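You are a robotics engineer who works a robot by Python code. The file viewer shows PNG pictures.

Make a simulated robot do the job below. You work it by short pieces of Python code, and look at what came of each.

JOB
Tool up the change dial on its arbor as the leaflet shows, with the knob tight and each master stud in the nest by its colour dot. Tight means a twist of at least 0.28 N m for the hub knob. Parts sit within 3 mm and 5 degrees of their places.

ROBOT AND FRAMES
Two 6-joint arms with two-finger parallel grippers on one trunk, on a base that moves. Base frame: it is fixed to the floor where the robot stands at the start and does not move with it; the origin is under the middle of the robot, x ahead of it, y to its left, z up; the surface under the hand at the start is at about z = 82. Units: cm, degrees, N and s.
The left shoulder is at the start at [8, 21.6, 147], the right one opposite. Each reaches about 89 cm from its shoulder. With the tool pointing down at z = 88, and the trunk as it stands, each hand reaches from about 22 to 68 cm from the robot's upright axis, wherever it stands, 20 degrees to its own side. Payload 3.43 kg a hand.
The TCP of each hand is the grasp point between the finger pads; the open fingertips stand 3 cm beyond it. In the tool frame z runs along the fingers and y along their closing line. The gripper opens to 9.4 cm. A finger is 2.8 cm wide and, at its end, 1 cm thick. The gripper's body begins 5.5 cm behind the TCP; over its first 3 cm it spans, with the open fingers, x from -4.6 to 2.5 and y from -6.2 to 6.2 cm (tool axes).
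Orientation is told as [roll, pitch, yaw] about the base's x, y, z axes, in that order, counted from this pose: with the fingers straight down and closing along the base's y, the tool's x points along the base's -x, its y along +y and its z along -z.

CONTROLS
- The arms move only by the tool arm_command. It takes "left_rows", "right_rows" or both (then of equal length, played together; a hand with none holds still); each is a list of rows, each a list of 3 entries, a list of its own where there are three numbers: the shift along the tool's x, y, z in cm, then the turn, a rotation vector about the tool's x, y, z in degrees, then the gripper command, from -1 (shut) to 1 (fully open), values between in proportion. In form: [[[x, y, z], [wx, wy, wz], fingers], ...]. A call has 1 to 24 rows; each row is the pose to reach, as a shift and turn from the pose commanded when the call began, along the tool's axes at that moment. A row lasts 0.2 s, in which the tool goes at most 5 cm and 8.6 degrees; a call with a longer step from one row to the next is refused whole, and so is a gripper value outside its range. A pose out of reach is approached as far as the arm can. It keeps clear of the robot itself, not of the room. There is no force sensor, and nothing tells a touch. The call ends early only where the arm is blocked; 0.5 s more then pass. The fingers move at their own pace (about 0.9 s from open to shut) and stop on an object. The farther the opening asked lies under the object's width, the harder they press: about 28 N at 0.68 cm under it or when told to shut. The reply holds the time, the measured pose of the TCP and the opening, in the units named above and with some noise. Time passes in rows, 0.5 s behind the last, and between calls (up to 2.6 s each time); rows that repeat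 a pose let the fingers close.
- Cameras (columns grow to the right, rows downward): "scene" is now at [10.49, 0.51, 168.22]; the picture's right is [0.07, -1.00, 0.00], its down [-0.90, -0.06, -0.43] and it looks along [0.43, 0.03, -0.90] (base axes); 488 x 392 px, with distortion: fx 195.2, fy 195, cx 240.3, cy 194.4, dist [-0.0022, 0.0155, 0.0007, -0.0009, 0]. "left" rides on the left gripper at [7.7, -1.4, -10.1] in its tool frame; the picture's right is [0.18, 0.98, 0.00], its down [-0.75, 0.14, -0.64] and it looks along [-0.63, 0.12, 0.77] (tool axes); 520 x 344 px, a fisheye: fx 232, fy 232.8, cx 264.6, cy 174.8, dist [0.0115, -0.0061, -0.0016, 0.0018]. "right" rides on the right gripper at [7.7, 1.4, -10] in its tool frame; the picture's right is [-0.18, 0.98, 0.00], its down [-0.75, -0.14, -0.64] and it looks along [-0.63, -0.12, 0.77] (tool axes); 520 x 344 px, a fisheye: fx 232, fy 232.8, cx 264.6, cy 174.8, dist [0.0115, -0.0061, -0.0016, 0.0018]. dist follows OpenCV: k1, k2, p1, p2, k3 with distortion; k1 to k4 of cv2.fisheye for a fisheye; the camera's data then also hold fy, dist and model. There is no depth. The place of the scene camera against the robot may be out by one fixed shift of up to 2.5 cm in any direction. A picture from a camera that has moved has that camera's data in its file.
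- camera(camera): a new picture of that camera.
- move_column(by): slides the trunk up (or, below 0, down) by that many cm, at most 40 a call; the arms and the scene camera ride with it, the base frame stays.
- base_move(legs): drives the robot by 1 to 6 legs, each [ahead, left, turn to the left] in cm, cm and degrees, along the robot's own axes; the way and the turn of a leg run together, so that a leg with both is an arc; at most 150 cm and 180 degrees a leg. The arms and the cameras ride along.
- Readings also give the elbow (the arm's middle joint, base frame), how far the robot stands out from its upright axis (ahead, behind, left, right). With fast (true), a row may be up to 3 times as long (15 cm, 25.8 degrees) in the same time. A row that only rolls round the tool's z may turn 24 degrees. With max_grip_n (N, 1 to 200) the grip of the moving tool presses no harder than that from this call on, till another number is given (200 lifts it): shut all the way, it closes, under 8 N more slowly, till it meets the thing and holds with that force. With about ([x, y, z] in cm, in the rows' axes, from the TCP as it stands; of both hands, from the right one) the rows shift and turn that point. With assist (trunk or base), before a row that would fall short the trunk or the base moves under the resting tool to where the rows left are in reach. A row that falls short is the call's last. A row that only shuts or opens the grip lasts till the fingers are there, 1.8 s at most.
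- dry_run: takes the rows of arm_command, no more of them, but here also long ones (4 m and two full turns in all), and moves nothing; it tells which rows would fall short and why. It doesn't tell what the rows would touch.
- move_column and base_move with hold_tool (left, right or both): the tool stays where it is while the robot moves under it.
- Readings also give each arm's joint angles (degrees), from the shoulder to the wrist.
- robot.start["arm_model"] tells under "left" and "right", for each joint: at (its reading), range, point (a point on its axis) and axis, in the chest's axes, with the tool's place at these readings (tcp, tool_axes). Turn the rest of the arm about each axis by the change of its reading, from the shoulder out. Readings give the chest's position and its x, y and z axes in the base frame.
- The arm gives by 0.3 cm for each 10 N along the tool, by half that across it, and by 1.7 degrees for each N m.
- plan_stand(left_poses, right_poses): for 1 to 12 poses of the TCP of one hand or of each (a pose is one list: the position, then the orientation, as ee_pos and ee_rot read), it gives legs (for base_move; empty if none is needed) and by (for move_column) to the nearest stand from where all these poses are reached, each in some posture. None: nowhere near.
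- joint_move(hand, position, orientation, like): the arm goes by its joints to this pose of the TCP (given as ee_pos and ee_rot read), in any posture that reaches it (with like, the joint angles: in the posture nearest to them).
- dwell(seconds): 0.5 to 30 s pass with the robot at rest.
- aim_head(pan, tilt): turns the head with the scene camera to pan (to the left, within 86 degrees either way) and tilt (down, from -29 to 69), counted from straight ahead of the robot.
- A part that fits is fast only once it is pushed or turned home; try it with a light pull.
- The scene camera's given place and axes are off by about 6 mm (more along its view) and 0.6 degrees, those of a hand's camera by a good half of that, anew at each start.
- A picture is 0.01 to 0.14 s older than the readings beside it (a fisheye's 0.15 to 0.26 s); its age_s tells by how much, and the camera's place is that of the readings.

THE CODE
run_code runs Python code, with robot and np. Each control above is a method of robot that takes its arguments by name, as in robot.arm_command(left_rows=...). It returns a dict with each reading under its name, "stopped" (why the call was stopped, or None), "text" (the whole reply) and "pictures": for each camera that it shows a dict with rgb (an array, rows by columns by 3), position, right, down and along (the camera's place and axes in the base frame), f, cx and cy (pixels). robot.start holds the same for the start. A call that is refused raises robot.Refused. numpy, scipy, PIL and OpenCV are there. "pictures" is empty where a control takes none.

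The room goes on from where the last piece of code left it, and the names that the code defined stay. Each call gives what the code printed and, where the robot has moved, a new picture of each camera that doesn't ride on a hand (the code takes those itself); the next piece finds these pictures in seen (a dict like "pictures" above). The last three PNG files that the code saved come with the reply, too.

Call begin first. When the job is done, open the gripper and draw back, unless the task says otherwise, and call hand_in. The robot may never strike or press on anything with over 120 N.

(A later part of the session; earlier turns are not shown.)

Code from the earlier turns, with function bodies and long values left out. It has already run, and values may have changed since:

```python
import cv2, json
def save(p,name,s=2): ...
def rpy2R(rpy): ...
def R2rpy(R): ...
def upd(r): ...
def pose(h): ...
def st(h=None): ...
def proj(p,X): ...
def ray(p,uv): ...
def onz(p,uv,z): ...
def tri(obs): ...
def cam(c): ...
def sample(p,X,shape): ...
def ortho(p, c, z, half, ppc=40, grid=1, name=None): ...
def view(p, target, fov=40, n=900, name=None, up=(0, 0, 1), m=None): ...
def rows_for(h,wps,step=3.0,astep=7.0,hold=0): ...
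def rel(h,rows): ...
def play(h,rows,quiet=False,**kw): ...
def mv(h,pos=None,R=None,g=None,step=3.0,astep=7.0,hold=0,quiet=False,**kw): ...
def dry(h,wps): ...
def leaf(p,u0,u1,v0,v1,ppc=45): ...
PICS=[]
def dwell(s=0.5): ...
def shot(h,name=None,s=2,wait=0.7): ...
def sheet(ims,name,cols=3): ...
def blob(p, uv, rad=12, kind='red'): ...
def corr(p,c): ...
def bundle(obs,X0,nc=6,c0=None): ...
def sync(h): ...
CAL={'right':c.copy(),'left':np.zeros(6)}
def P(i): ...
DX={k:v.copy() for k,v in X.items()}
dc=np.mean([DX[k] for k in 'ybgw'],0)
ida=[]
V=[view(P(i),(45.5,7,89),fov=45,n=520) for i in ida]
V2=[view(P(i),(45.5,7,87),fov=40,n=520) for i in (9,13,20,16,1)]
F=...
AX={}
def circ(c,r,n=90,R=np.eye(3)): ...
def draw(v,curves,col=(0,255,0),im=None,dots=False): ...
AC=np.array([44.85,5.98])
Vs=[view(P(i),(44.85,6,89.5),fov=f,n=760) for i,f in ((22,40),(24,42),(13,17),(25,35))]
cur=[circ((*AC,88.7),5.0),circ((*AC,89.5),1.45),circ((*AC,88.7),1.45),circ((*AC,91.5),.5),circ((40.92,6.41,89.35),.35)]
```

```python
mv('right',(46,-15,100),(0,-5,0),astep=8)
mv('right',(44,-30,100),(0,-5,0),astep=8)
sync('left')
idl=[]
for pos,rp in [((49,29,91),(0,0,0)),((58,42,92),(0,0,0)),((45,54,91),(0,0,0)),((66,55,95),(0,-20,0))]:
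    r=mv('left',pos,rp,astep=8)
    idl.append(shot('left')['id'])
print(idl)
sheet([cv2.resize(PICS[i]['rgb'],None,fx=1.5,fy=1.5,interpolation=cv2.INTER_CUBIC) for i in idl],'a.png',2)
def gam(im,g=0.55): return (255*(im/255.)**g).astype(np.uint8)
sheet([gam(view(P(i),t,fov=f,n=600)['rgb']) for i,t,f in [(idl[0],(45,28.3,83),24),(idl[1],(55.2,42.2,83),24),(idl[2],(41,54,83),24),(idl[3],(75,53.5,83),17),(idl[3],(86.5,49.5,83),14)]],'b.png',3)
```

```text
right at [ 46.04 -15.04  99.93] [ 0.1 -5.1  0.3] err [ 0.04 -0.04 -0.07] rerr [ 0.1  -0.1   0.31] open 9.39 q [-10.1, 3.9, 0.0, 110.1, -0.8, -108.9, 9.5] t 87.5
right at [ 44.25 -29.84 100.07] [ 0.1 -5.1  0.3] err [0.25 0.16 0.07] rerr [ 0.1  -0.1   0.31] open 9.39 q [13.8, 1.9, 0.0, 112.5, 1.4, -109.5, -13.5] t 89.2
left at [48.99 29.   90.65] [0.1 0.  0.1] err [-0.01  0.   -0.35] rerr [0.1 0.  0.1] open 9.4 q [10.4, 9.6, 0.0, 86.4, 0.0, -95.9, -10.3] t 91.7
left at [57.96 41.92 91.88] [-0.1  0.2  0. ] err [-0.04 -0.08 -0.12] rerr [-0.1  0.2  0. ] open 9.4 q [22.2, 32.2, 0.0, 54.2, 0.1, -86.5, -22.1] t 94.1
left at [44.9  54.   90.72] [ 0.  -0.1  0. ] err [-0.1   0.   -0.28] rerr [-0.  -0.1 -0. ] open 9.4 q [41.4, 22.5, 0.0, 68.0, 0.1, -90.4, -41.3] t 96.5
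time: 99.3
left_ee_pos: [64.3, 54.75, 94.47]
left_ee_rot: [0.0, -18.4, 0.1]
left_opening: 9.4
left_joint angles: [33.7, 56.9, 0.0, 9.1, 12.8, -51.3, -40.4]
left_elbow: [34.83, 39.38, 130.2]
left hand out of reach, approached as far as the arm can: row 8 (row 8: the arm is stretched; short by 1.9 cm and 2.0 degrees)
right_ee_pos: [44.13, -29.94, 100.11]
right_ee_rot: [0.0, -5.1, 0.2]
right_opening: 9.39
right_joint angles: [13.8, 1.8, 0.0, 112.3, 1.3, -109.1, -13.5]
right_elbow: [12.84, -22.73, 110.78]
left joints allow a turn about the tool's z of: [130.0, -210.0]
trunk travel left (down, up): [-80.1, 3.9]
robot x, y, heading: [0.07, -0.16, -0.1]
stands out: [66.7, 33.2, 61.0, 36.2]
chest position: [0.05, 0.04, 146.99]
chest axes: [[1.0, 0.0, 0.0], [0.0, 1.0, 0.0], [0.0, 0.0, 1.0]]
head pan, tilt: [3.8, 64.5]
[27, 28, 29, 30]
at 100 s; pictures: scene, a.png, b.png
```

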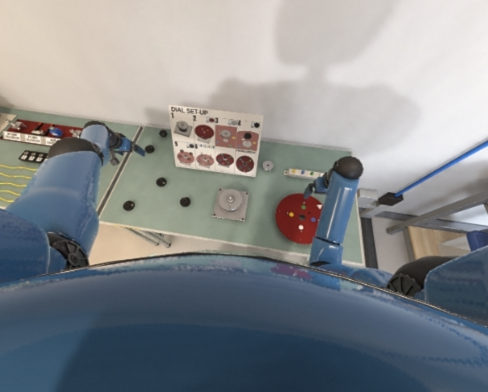

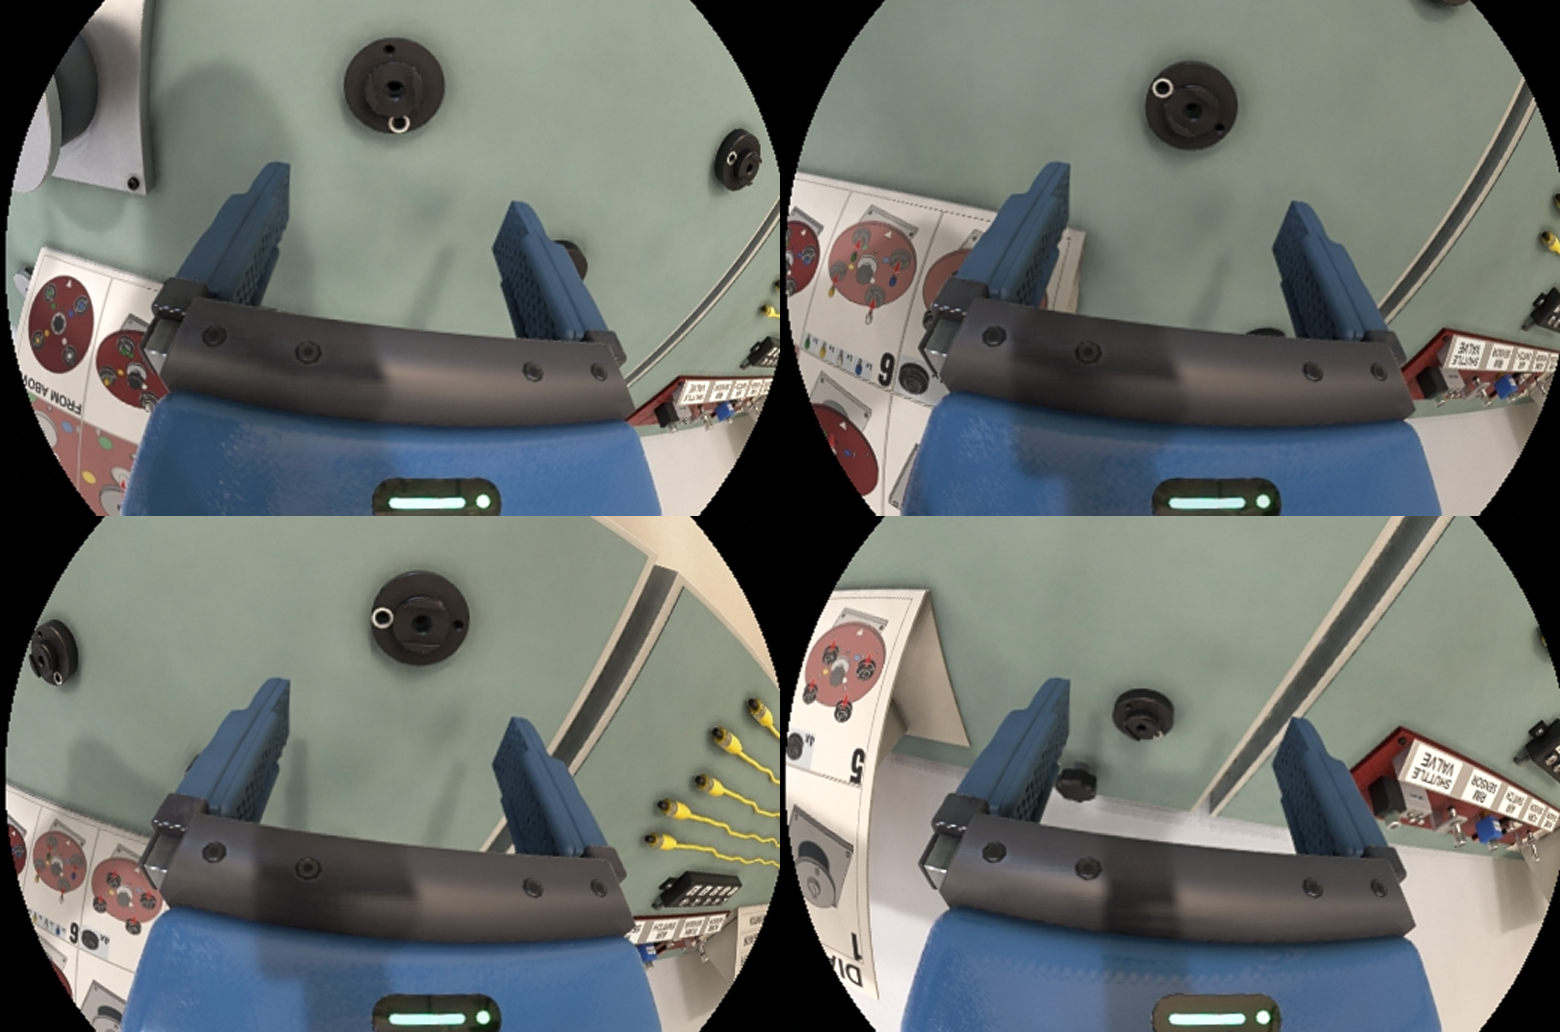

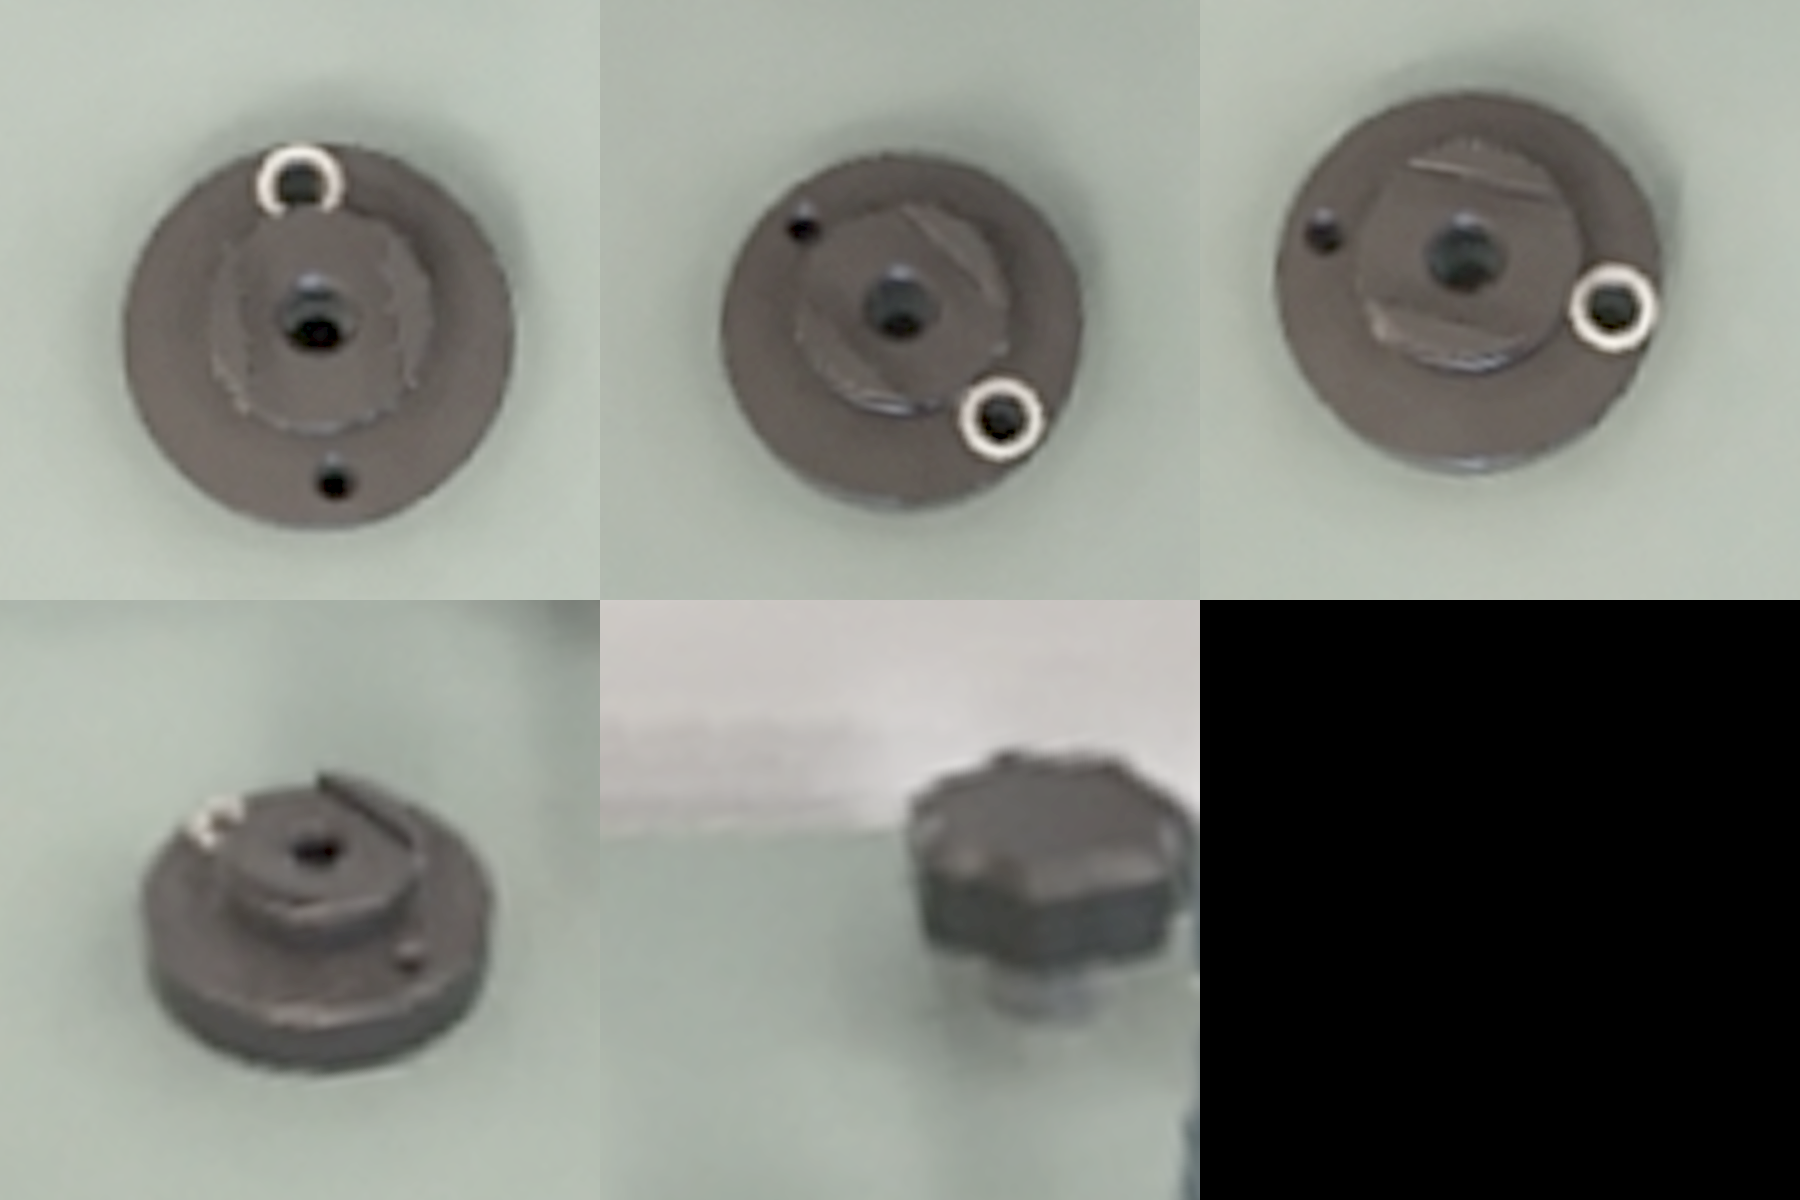

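```python
sync('left')
mv('left',(46,36,100),(0,-5,0))
r=upd(robot.base_move(legs=[[0,-8,0]]));print(r['text'])
sync('left');sync('right');st()
```

```text
left at [ 45.87  35.96 100.06] [ 0.1 -5.2  0. ] err [-0.13 -0.04  0.06] rerr [ 0.1  -0.2   0.01] open 9.4 q [21.9, 6.9, 0.0, 106.2, 1.9, -108.2, -21.2] t 103.5
time: 105.2
left_ee_pos: [45.81, 27.69, 100.09]
left_ee_rot: [0.4, -5.2, -0.1]
left_opening: 9.4
left_joint angles: [21.9, 6.9, 0.0, 106.1, 1.9, -108.2, -21.2]
left_elbow: [15.65, 16.39, 111.24]
right_ee_pos: [44.08, -38.42, 99.88]
right_ee_rot: [0.2, -5.1, 0.2]
right_opening: 9.39
right_joint angles: [13.8, 1.8, 0.0, 112.3, 1.3, -109.1, -13.5]
right_elbow: [12.72, -30.88, 110.84]
trunk travel left (down, up): [-80.1, 3.9]
robot x, y, heading: [-0.18, -8.1, 0.0]
stands out: [49.8, 33.2, 42.0, 36.4]
chest position: [0.12, -8.48, 146.97]
chest axes: [[1.0, -0.0002, -0.0001], [0.0002, 1.0, 0.0028], [0.0001, -0.0028, 1.0]]
head pan, tilt: [3.8, 64.5]
left [ 45.8   27.89 100.02] [ 0.1 -5.1  0. ] open 9.4 q [22.0, 7.0, 0.0, 106.1, 2.0, -108.2, -21.3] t 106.4
right [ 44.11 -38.08  99.99] [ 0.  -5.1  0.2] open 9.39 q [13.8, 1.8, 0.0, 112.3, 1.3, -109.1, -13.5] t 106.4
at 106 s; pictures: scene
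```

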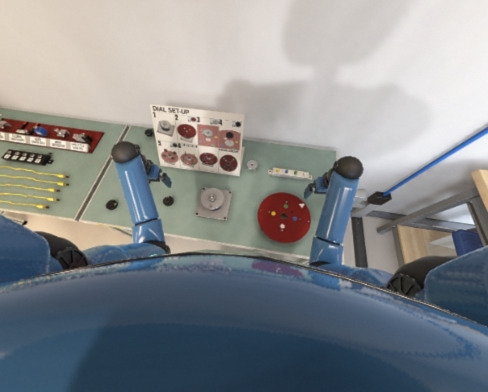

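```python
mv('right',(40,-58,100),(0,-5,0))
mv('left',(44,5,102),(0,-10,0))
mv('left',(42,-22,100),(0,-5,0))
ids3=[]
for pos,rp in [((42,-24,99),(0,0,0)),((39,-26,92.5),(0,0,0)),((36,-26,93),(0,-35,0)),((40,-22,95),(-25,-5,0)),((40,-29,95),(18,-5,0)),((40,-26,93),(0,0,-60)),((40,-26,93),(0,10,-100)),((40,-26,93),(0,0,-160)),((40,-26,100),(0,0,-90)),((40,-26,93),(0,0,0)),((40,-26,93),(0,0,60)),((41,-26,93),(0,0,120)),((41,-26,100),(0,0,80)),((34,-26,106),(0,-22,0))]:
    r=mv('left',pos,rp,astep=8,quiet=True)
    ids3.append(shot('left')['id'])
    if r['stopped'] or 'short' in r['text']: sync('left')
sheet([PICS[i]['rgb'] for i in ids3],'a.png')
obsl=[]
for i in ids3:
    for k in DX:
        uv=proj(PICS[i],DX[k])[0]
        b=blob(PICS[i],uv,18)
        if b is not None: obsl.append((i,k,b))
print(len(obsl))
cl,Xl,f=bundle(obsl,DX);print(Xl);print(f)
```

```text
right at [ 40.19 -57.91 100.04] [ 0.1 -5.1  0.2] err [0.19 0.09 0.04] rerr [ 0.1  -0.1   0.21] open 9.39 q [43.0, 11.0, 0.0, 100.8, 3.7, -108.1, -42.0] t 108.3
left at [ 43.82   5.25 102.04] [ -0.4 -10.1   0.4] err [-0.18  0.25  0.04] rerr [-0.39 -0.1   0.33] open 9.4 q [-13.9, -0.7, 0.0, 118.3, -2.3, -107.6, 13.4] t 110.5
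left at [ 41.8  -21.95  99.88] [ 0.3 -5.   0.2] err [-0.2   0.05 -0.12] rerr [0.3  0.   0.23] open 9.4 q [-47.9, 20.8, 0.0, 86.6, -4.0, -104.1, 47.1] t 112.9
time: 117.3
left_ee_pos: [37.99, -26.04, 92.8]
left_ee_rot: [-0.4, -12.1, 0.4]
left_opening: 9.4
left_joint angles: [-56.9, 18.3, 0.0, 76.8, -9.9, -88.0, 56.9]
left_elbow: [16.19, 0.65, 113.72]
left hand out of reach, approached as far as the arm can: row 3 (row 3: the arm would meet the robot's body; short by 0.8 cm and 9.0 degrees)
right_ee_pos: [40.13, -58.02, 100.03]
right_ee_rot: [0.0, -5.1, 0.2]
right_opening: 9.39
right_joint angles: [43.0, 11.0, 0.0, 100.7, 3.7, -108.0, -42.0]
right_elbow: [15.84, -36.89, 112.13]
left joints allow a turn about the tool's z of: [220.0, -110.0]
trunk travel left (down, up): [-80.1, 3.9]
robot x, y, heading: [-0.17, -8.1, 0.0]
stands out: [44.4, 33.2, 34.9, 56.0]
chest position: [-0.02, -8.15, 146.94]
chest axes: [[1.0, -0.0002, -0.0003], [0.0002, 1.0, 0.0003], [0.0003, -0.0003, 1.0]]
head pan, tilt: [3.8, 64.5]
time: 122.3
left_ee_pos: [40.03, -28.13, 94.97]
left_ee_rot: [13.4, -5.1, -0.2]
left_opening: 9.4
left_joint angles: [-56.9, 34.5, 0.0, 54.4, -11.6, -97.3, 56.6]
left_elbow: [20.73, -6.28, 119.1]
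left hand out of reach, approached as far as the arm can: row 6 (row 6: the arm would meet the robot's body; short by 0.8 cm and 5.0 degrees)
right_ee_pos: [40.14, -58.06, 100.03]
right_ee_rot: [0.0, -5.1, 0.2]
right_opening: 9.39
right_joint angles: [43.0, 11.0, 0.0, 100.7, 3.7, -108.0, -42.0]
right_elbow: [15.84, -36.89, 112.13]
left joints allow a turn about the tool's z of: [220.0, -110.0]
trunk travel left (down, up): [-80.1, 3.9]
robot x, y, heading: [-0.18, -8.1, 0.0]
stands out: [44.4, 33.2, 34.9, 56.0]
chest position: [-0.08, -8.11, 146.97]
chest axes: [[1.0, -0.0002, -0.0001], [0.0002, 1.0, 0.0], [0.0001, 0.0, 1.0]]
head pan, tilt: [3.8, 64.5]
time: 146.5
left_ee_pos: [37.83, -26.1, 102.61]
left_ee_rot: [-4.1, -9.0, 46.5]
left_opening: 9.4
left_joint angles: [-56.9, 23.2, 0.0, 87.5, -10.3, -108.5, 99.7]
left_elbow: [17.32, -1.37, 115.24]
left hand out of reach, approached as far as the arm can: row 6 (row 6: the arm would meet the robot's body; short by 1.1 cm and 10.0 degrees)
right_ee_pos: [40.15, -58.09, 99.99]
right_ee_rot: [0.0, -5.1, 0.2]
right_opening: 9.39
right_joint angles: [43.0, 11.0, 0.0, 100.7, 3.7, -108.0, -42.0]
right_elbow: [15.84, -36.89, 112.13]
left joints allow a turn about the tool's z of: [270.0, -70.0]
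trunk travel left (down, up): [-80.1, 3.9]
robot x, y, heading: [-0.18, -8.1, 0.0]
stands out: [44.4, 33.2, 34.9, 56.0]
chest position: [-0.11, -8.13, 146.97]
chest axes: [[1.0, -0.0002, 0.0001], [0.0002, 1.0, 0.0002], [-0.0001, -0.0002, 1.0]]
head pan, tilt: [3.8, 64.5]
55
c [ 0.04  0.04  0.11  0.08 -0.36  0.88] sd [0.1  0.05 0.13 0.18 0.35 0.3 ] rms 0.47211803838102884
{'y': array([ 40.42, -21.8 ,  84.94]), 'b': array([ 38.43, -31.48,  84.89]), 'g': array([ 44.27, -27.64,  84.92]), 'w': array([ 34.59, -25.64,  84.93])}
[ 0.01 -0.04 -0.11  0.11  0.13  0.14 -0.24  0.51  0.09  0.36 -0.    0.23 -0.14  0.6  -0.79 -0.06 -0.89 -0.01 -0.73  0.05 -1.12 -0.01  0.07 -0.26  0.36 -0.7
  0.37 -0.55  0.14 -0.36  0.23  0.99 -0.02  0.59  0.01  0.89  0.19  0.7   0.85 -0.81  0.24 -0.53  0.76 -0.43  0.36 -0.88  0.2   0.01  0.17  0.26  0.38  0.26
 -0.04  0.11  0.82  0.57  0.47  0.55  0.33  0.97  0.63  0.47 -1.16 -0.54 -0.89 -0.17 -0.82 -0.41 -1.14 -0.31  0.19 -0.31  0.48 -0.63  0.41 -0.6   0.27 -0.38
 -0.42 -0.73 -0.51  0.32  0.07 -0.4  -1.01 -0.2  -0.31 -0.07 -0.42 -0.11 -0.58 -0.25 -0.29 -0.02  0.47  0.27  0.34  0.36  0.33  0.2   0.31  0.33  0.3   0.33
 -0.13 -0.35 -0.23  0.24  0.36 -0.07  0.01  0.01  0.03  0.02 -0.11  0.27]
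at 148 s; pictures: scene, a.png
```

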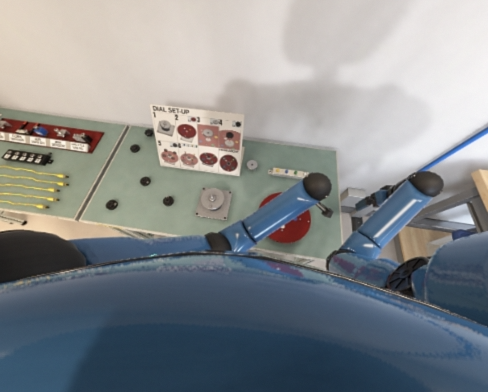

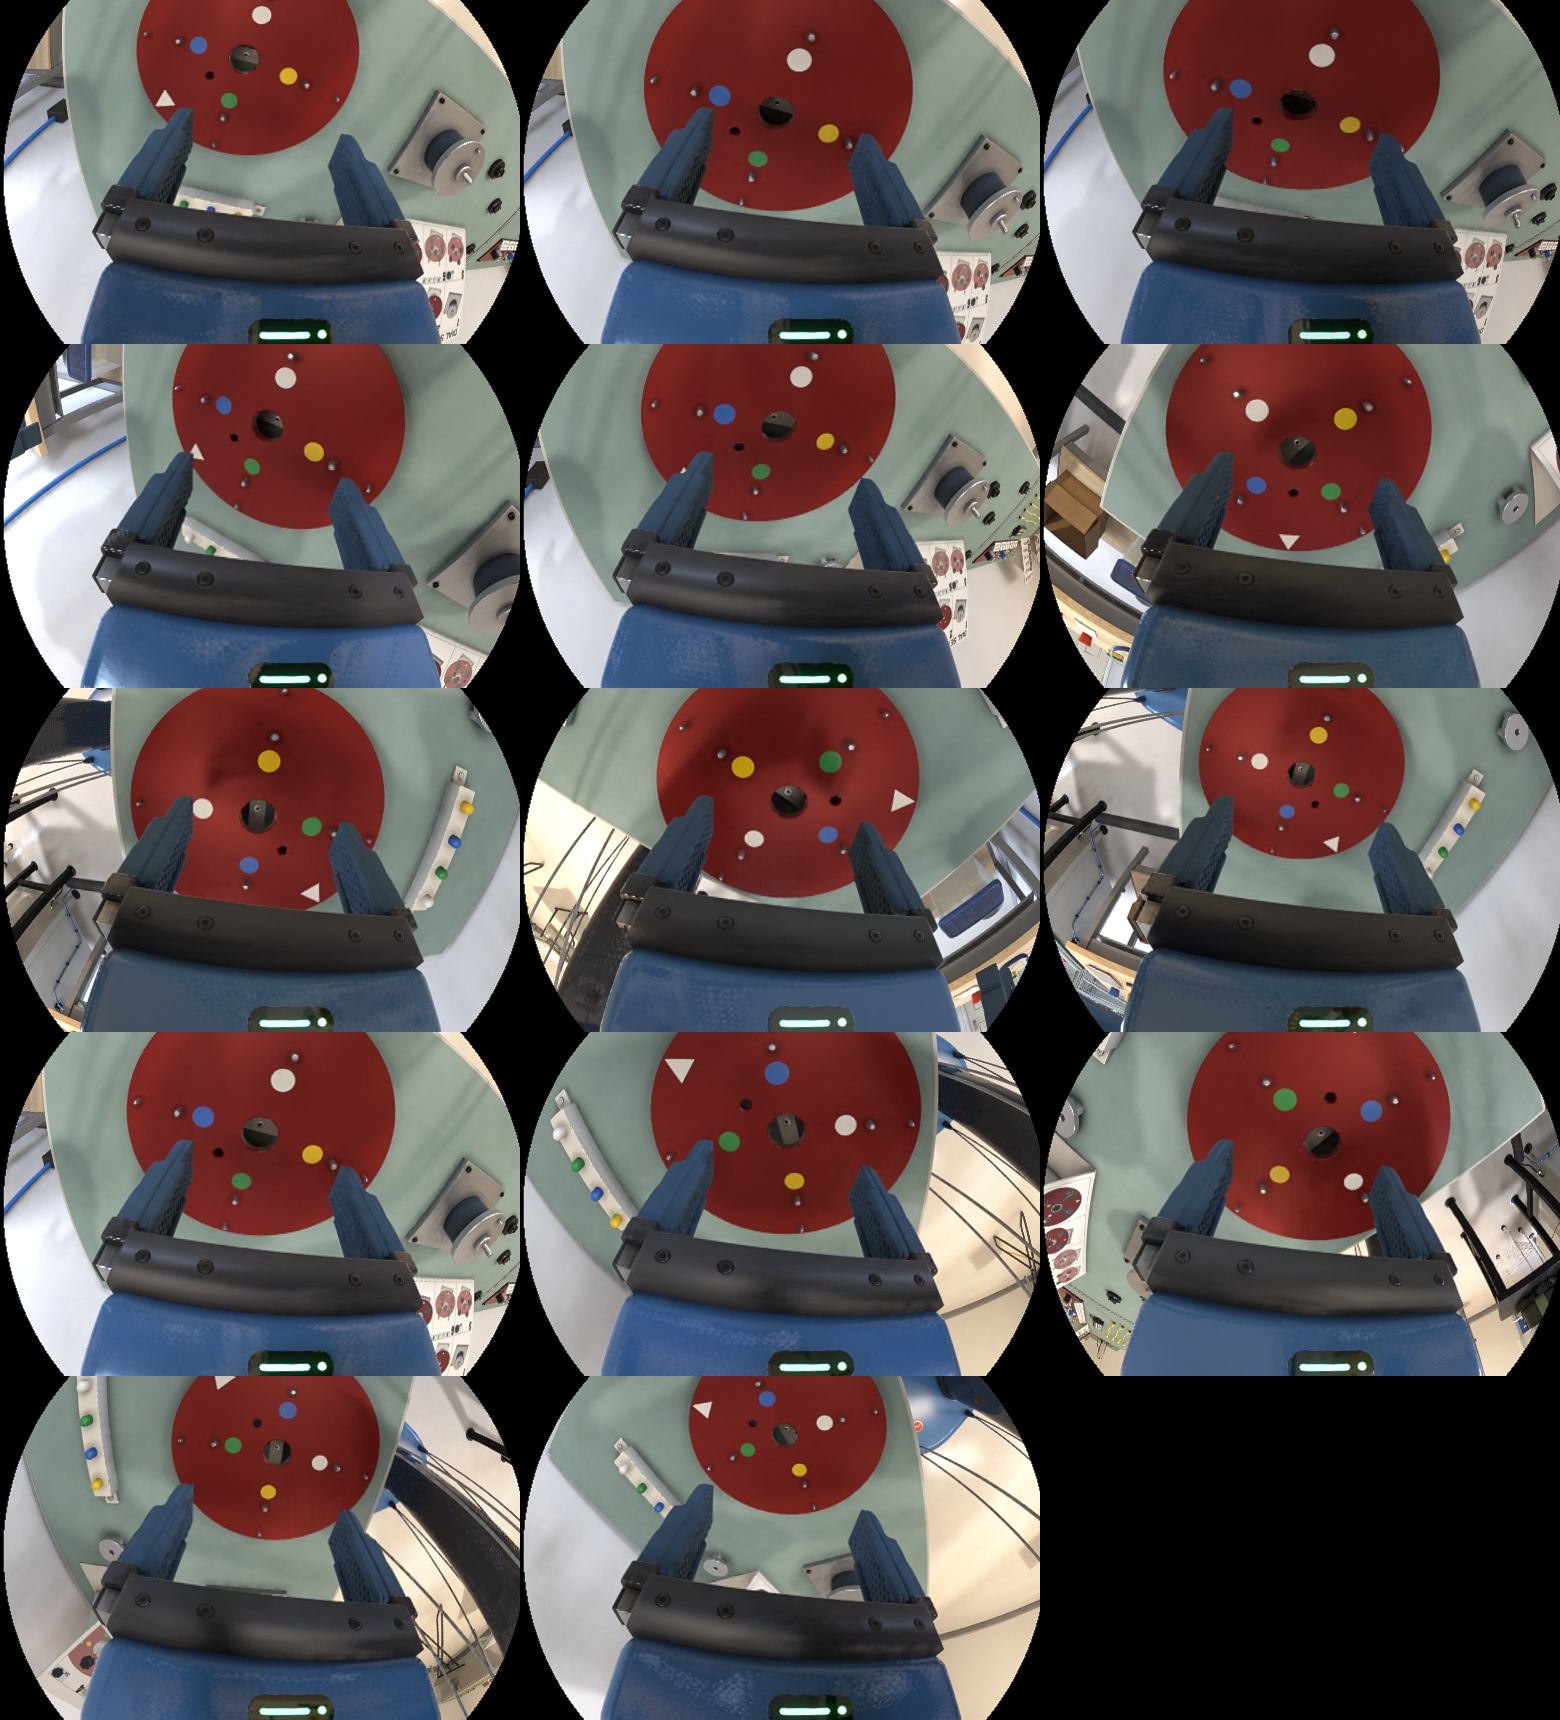

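```python
CAL['left']=cl.copy()
sync('left')
mv('left',(42,-10,100),(0,-5,0),astep=8)
mv('left',(44,22,100),(0,-5,0),astep=8)
mv('right',(40,-40,100),(0,-5,0))
print(robot.dry_run(right_rows=rel('right',[(np.array([34,-34,92.]),rpy2R((0,-55,0)),1)]))['text'])
mv('right',(34,-34,92.5),(0,-55,0))
a=shot('right')
mv('right',(38,-40,91),(0,-45,60),astep=8)
b=shot('right')
print(a['id'],b['id'])
sheet([view(P(a['id']),(39.5,-26.6,84.5),fov=110,n=1400,m=600)['rgb'],view(P(22),(39.5,-26.6,84.5),fov=50,n=1400,m=600)['rgb']],'a.png',1)
save(b,'b.png')
```

```text
left at [ 42.17  -9.83 100.11] [ 0.  -5.2  0. ] err [0.17 0.17 0.11] rerr [ 0.  -0.2 -0. ] open 9.4 q [-35.7, 8.6, 0.0, 104.1, -3.1, -108.5, 34.6] t 150.2
left at [ 44.12  21.97 100.12] [ 0.  -5.2  0. ] err [ 0.12 -0.03  0.12] rerr [ 0.  -0.2  0. ] open 9.4 q [14.0, 1.8, 0.0, 112.5, 1.3, -109.3, -13.4] t 153.0
right at [ 40.02 -40.12 100.04] [-0.2 -5.   0.2] err [ 0.02 -0.12  0.04] rerr [-0.2  -0.    0.18] open 9.39 q [19.0, -3.4, 0.0, 118.0, 1.6, -109.7, -18.6] t 154.6
right hand would fall short: row 1 (row 1: the arm would meet the robot's body; short by 5.9 cm and 25.0 degrees; no clear posture reaches the last pose from here; it does with the base 10.0 cm ahead and 0.0 to the left; it does with the tool turned by [-9.0, 0.0, -12.0] degrees about the base axes; with assist the robot looks for a place from which the rows are in reach)
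time: 155.8
left_ee_pos: [44.06, 21.97, 100.11]
left_ee_rot: [0.1, -5.2, 0.1]
left_opening: 9.4
left_joint angles: [13.9, 1.7, 0.0, 112.5, 1.2, -109.3, -13.4]
left_elbow: [12.58, 14.81, 111.01]
right_ee_pos: [37.04, -37.33, 96.4]
right_ee_rot: [-0.2, -29.1, -0.3]
right_opening: 9.39
right_joint angles: [21.2, -24.1, 0.0, 124.2, 10.3, -72.8, -21.6]
right_elbow: [-2.73, -25.34, 112.12]
right hand out of reach, approached as far as the arm can: row 5 (row 5: the arm would meet the robot's body; short by 1.6 cm and 7.0 degrees)
right joints allow a turn about the tool's z of: [190.0, -150.0]
trunk travel left (down, up): [-80.1, 3.9]
robot x, y, heading: [-0.18, -8.1, 0.0]
stands out: [48.1, 33.2, 36.3, 35.3]
chest position: [-0.09, -8.02, 146.9]
chest axes: [[1.0, -0.0002, 0.0005], [0.0002, 1.0, -0.0003], [-0.0005, 0.0003, 1.0]]
head pan, tilt: [3.8, 64.5]
time: 156.8
left_ee_pos: [44.19, 21.82, 100.16]
left_ee_rot: [0.1, -5.2, 0.1]
left_opening: 9.4
left_joint angles: [13.9, 1.7, 0.0, 112.5, 1.2, -109.3, -13.4]
left_elbow: [12.58, 14.81, 111.01]
right_ee_pos: [37.07, -37.35, 96.37]
right_ee_rot: [-0.2, -29.1, -0.3]
right_opening: 9.39
right_joint angles: [21.2, -24.1, 0.0, 124.2, 10.3, -72.9, -21.6]
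right_elbow: [-2.68, -25.43, 112.49]
right hand out of reach, approached as far as the arm can: row 1 (row 1: the arm would meet the robot's body; short by 0.8 cm and 8.0 degrees)
right joints allow a turn about the tool's z of: [190.0, -150.0]
trunk travel left (down, up): [-80.1, 3.9]
robot x, y, heading: [-0.18, -8.1, 0.0]
stands out: [48.1, 33.2, 36.2, 35.3]
chest position: [-0.03, -8.16, 146.96]
chest axes: [[1.0, -0.0002, -0.0003], [0.0002, 1.0, 0.0001], [0.0003, -0.0001, 1.0]]
head pan, tilt: [3.8, 64.5]
45 46
at 158 s; pictures: scene, a.png, b.png
```

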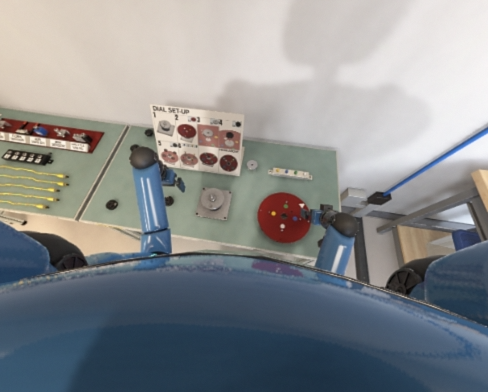

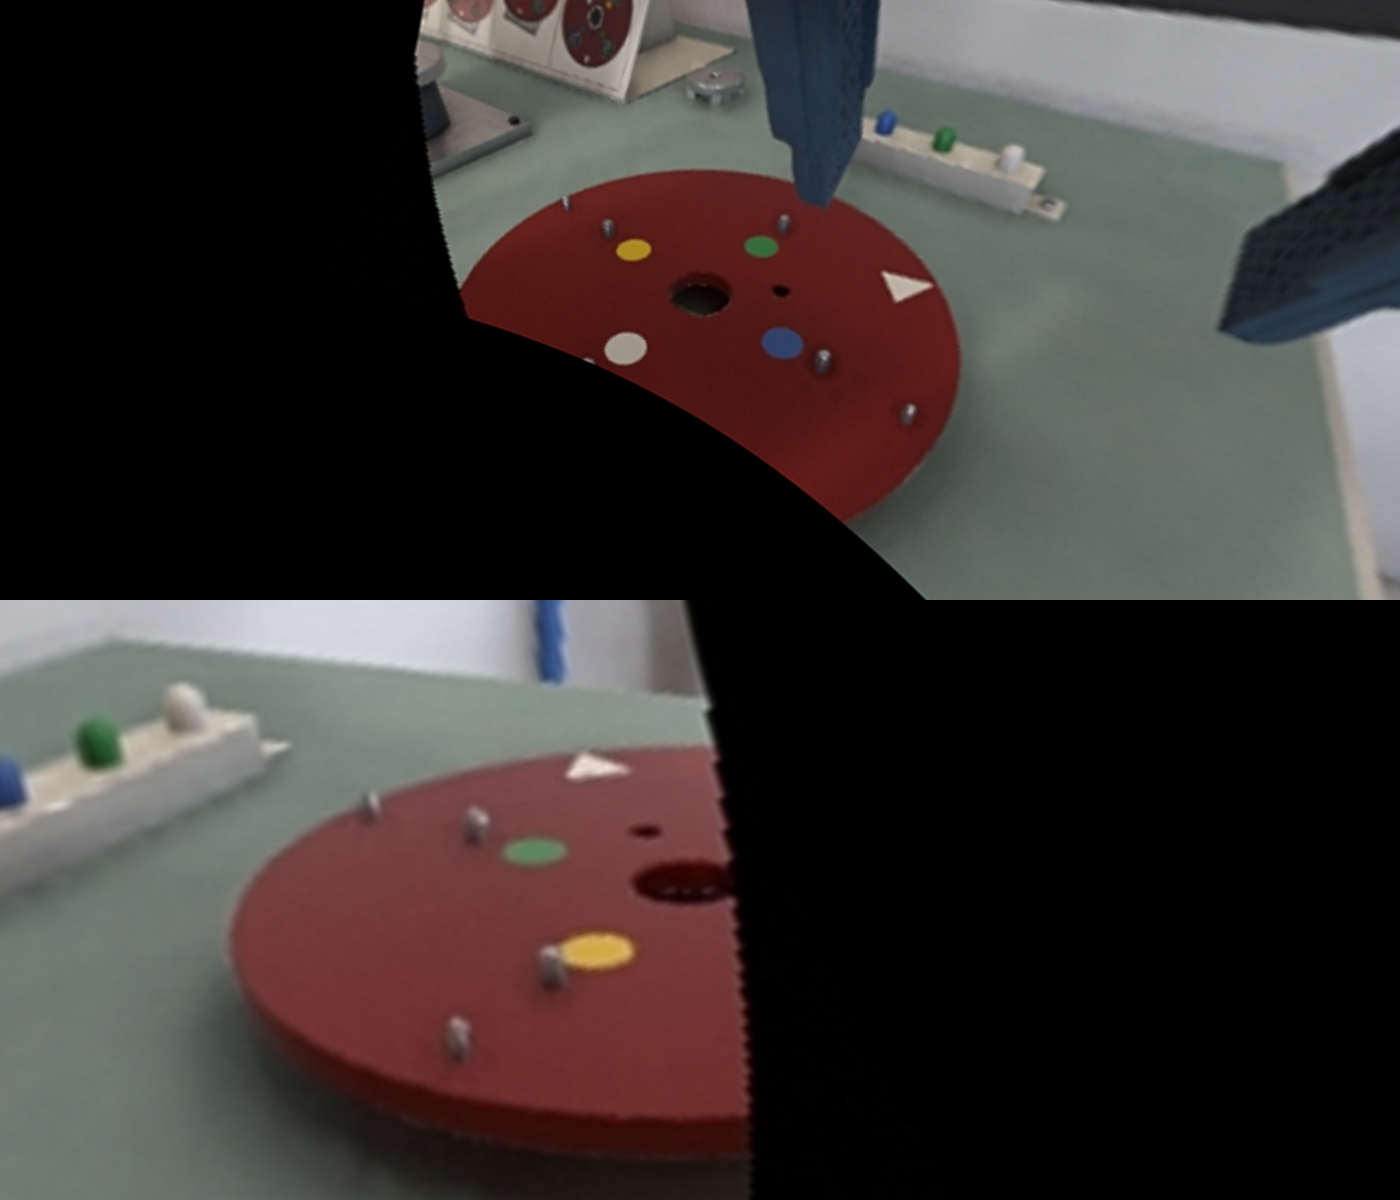

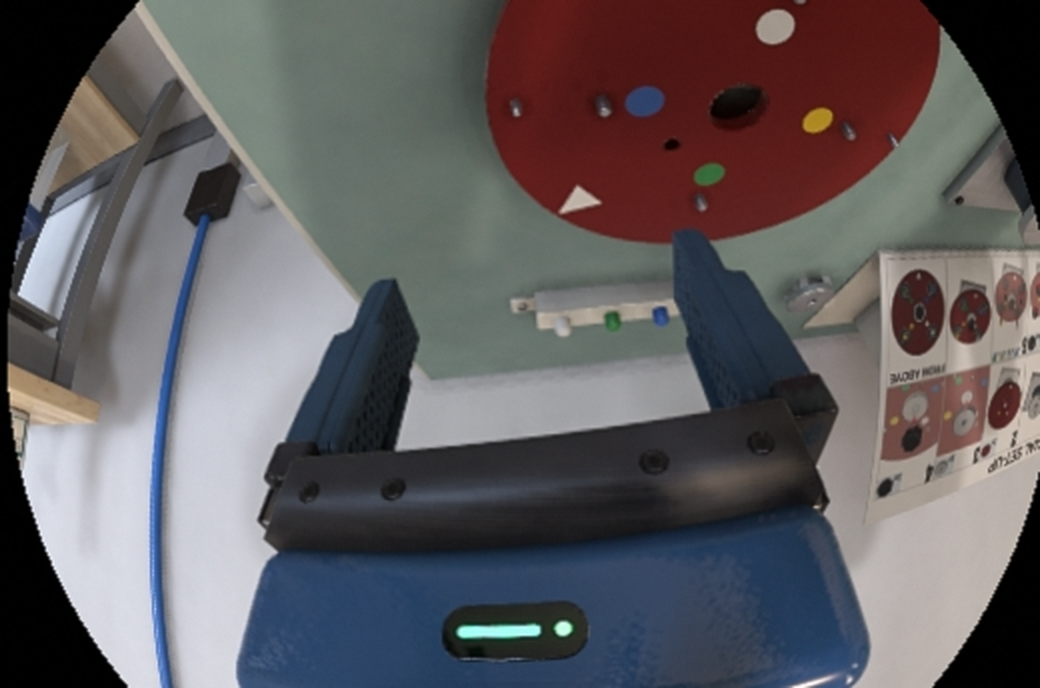

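```python
def dirv(a): return np.array([np.cos(np.radians(a)),np.sin(np.radians(a)),0.])
def dial_model(c,ang,RI=6.85,RO=10.65,H=0.8):
    # ang: direction of the drive hole; c: centre of the top face
    c=np.array(c,float);cur=[circ(c,11.9,240),circ(c-[0,0,.8],11.9,240),circ(c,1.5),circ(c+3.95*dirv(ang),.42,30)]
    for k in range(4):
        d=dirv(ang+45+90*k)
        cur+=[circ(c+4.88*d,.92,45),circ(c+RI*d,.3,24),circ(c+RI*d+[0,0,H],.2,12),circ(c+RO*d,.22,24),circ(c+RO*d+[0,0,H],.12,12)]
    return cur
ang=np.degrees(np.arctan2(*(DX['g']-DX['w'])[1::-1]))-45; ang2=np.degrees(np.arctan2(*(DX['y']-DX['b'])[1::-1]))-135;print(ang,ang2)
DA=(ang+ang2)/2
cur=dial_model(dc,DA)
Vs=[view(P(i),t,fov=f,n=700) for i,t,f in ((22,dc+7*dirv(79),22),(45,dc+8*dirv(-101),35),(11,dc+8*dirv(79),30),(15,dc+8*dirv(79),40))]
sheet([draw(v,cur,dots=True) for v in Vs],'a.png',2)
sync('right')
mv('right',(44,-30,100),(0,-5,0))
mv('left',(46,8,100),(0,0,90),astep=8)
mv('right',(44,-8,100),(0,-35,90),astep=8)
a=shot('right')
mv('left',(46,8,100),(0,0,0),astep=8)
b=shot('right');print(a['id'],b['id'])
sheet([gam(view(P(q['id']),(46,8,101),fov=50,n=750)['rgb']) for q in (a,b)],'b.png',2)
```

```text
-55.82546617265214 -55.854802938372615
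right at [ 44.15 -29.7   99.96] [ 0.  -5.2  0.2] err [ 0.15  0.3  -0.04] rerr [ 0.  -0.2  0.2] open 9.39 q [0.1, -0.1, 0.0, 114.3, 0.1, -109.0, -0.3] t 159.5
left at [ 46.1    8.07 100.11] [ 0.1 -0.2 89.7] err [0.1  0.07 0.11] rerr [ 0.2  0.1 -0.3] open 9.4 q [-8.0, 6.7, 0.0, 106.7, -0.2, -113.6, 97.7] t 162.4
right at [ 44.    -7.73 100.08] [  0.  -35.1  90.5] err [0.   0.27 0.08] rerr [0.1 0.  0.5] open 9.39 q [-15.9, 3.7, 0.0, 103.5, 33.8, -95.5, -67.7] t 165.4
left at [ 46.13   8.16 100.14] [ 0.  -0.1 -0.6] err [0.13 0.16 0.14] rerr [-0.  -0.1 -0.6] open 9.4 q [-8.0, 6.6, 0.0, 106.8, -0.1, -113.2, 7.5] t 168.9
47 48
at 170 s; pictures: scene, a.png, b.png
```

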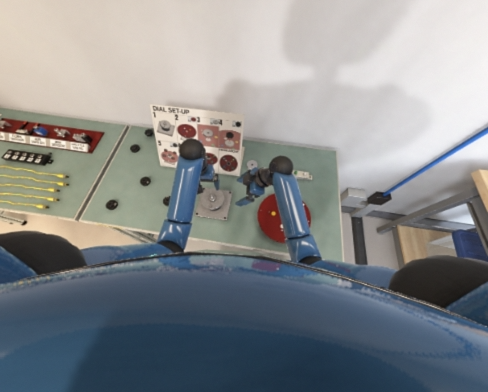

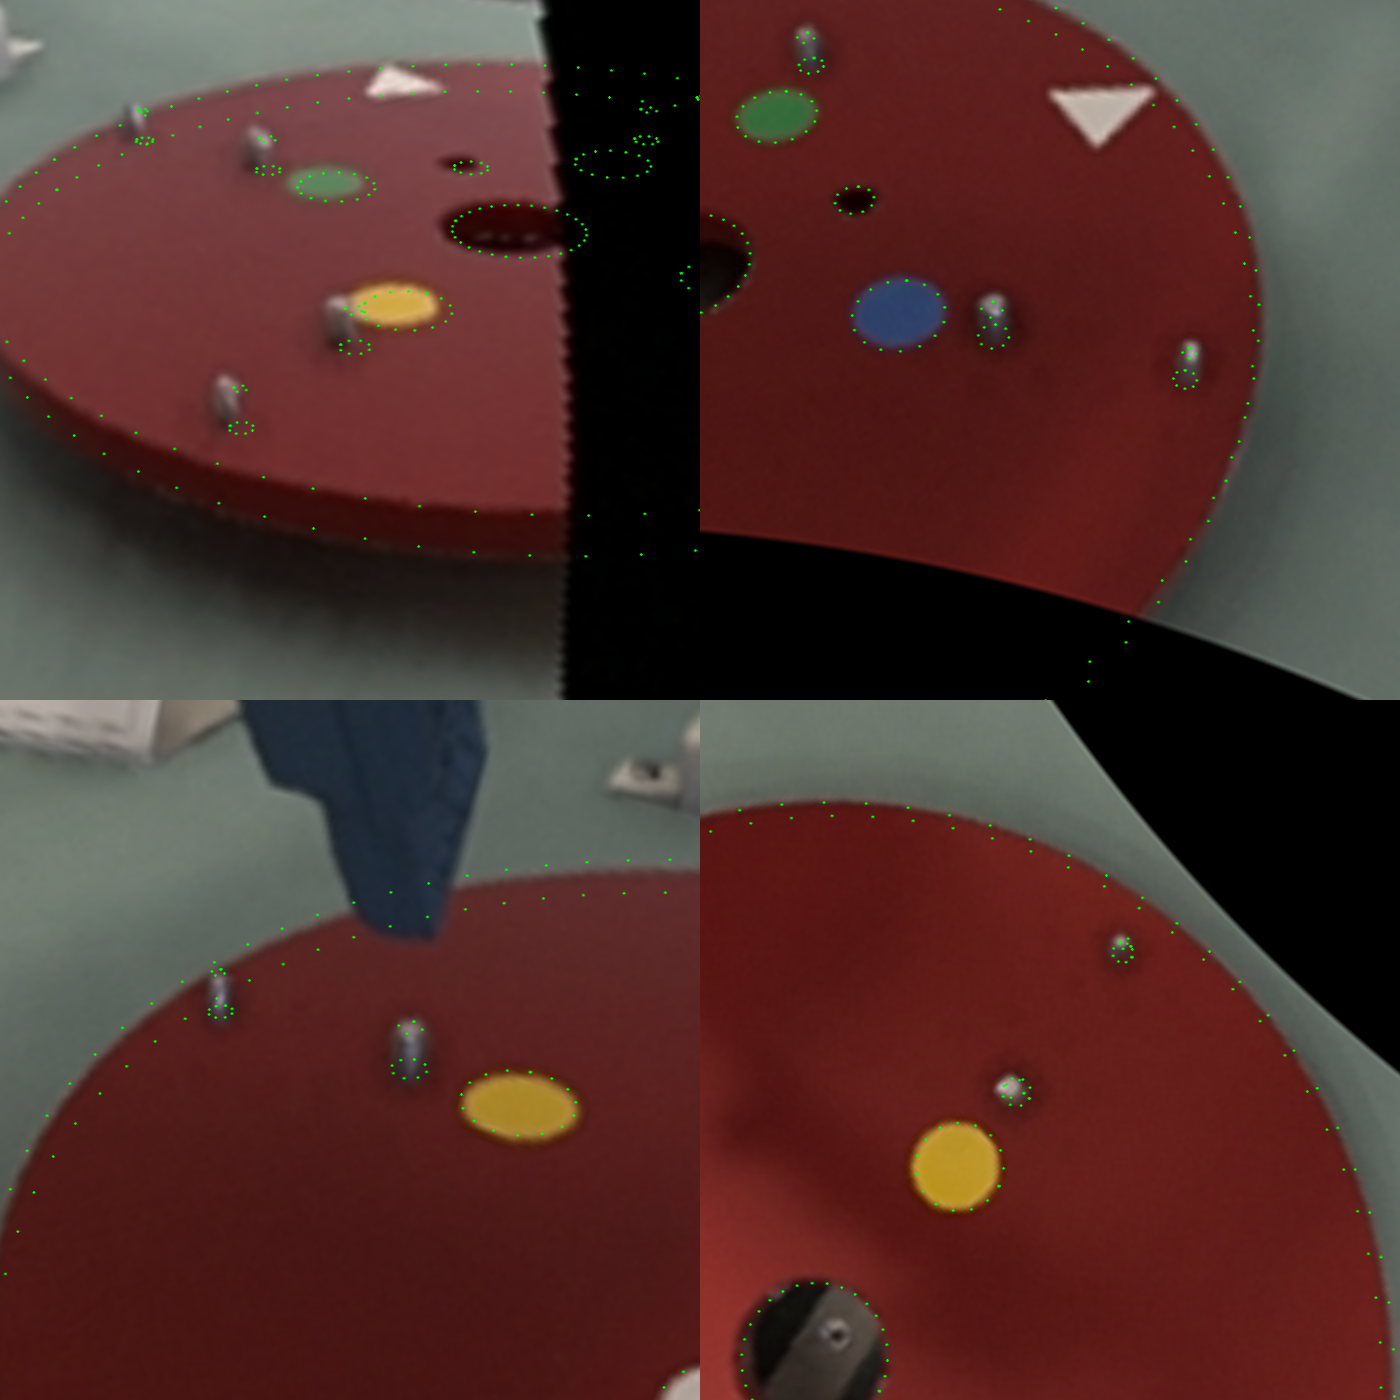

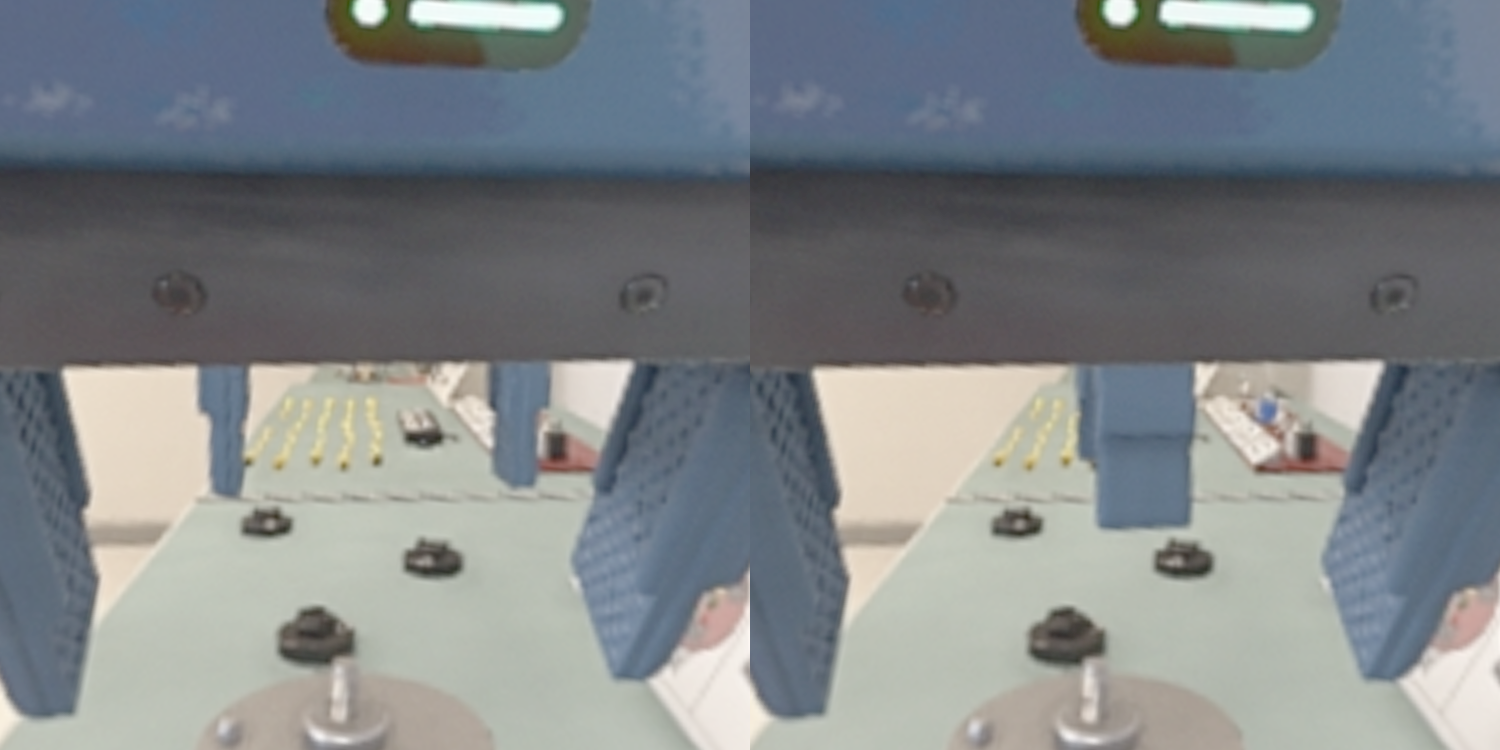

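```python
def T(p,Xt): return p['tcp']+np.atleast_2d(Xt)@p['R'].T
ims=[]
for i in (16,27):
    p=P(i)
    for sg in (-1,1):
        v=view(p,T(p,[0,4.7*sg,2.3])[0],fov=22,n=600,up=p['R'][:,0]*-1)
        cur=[T(p,[[1.4,4.7*sg,0],[1.4,4.7*sg,3],[-1.4,4.7*sg,3],[-1.4,4.7*sg,0]])]
        v['rgb']=gam(v['rgb']);ims.append(draw(v,cur,(255,0,0)))
sheet(ims,'a.png',2)
```

```text
at 170 s; pictures: a.png
```

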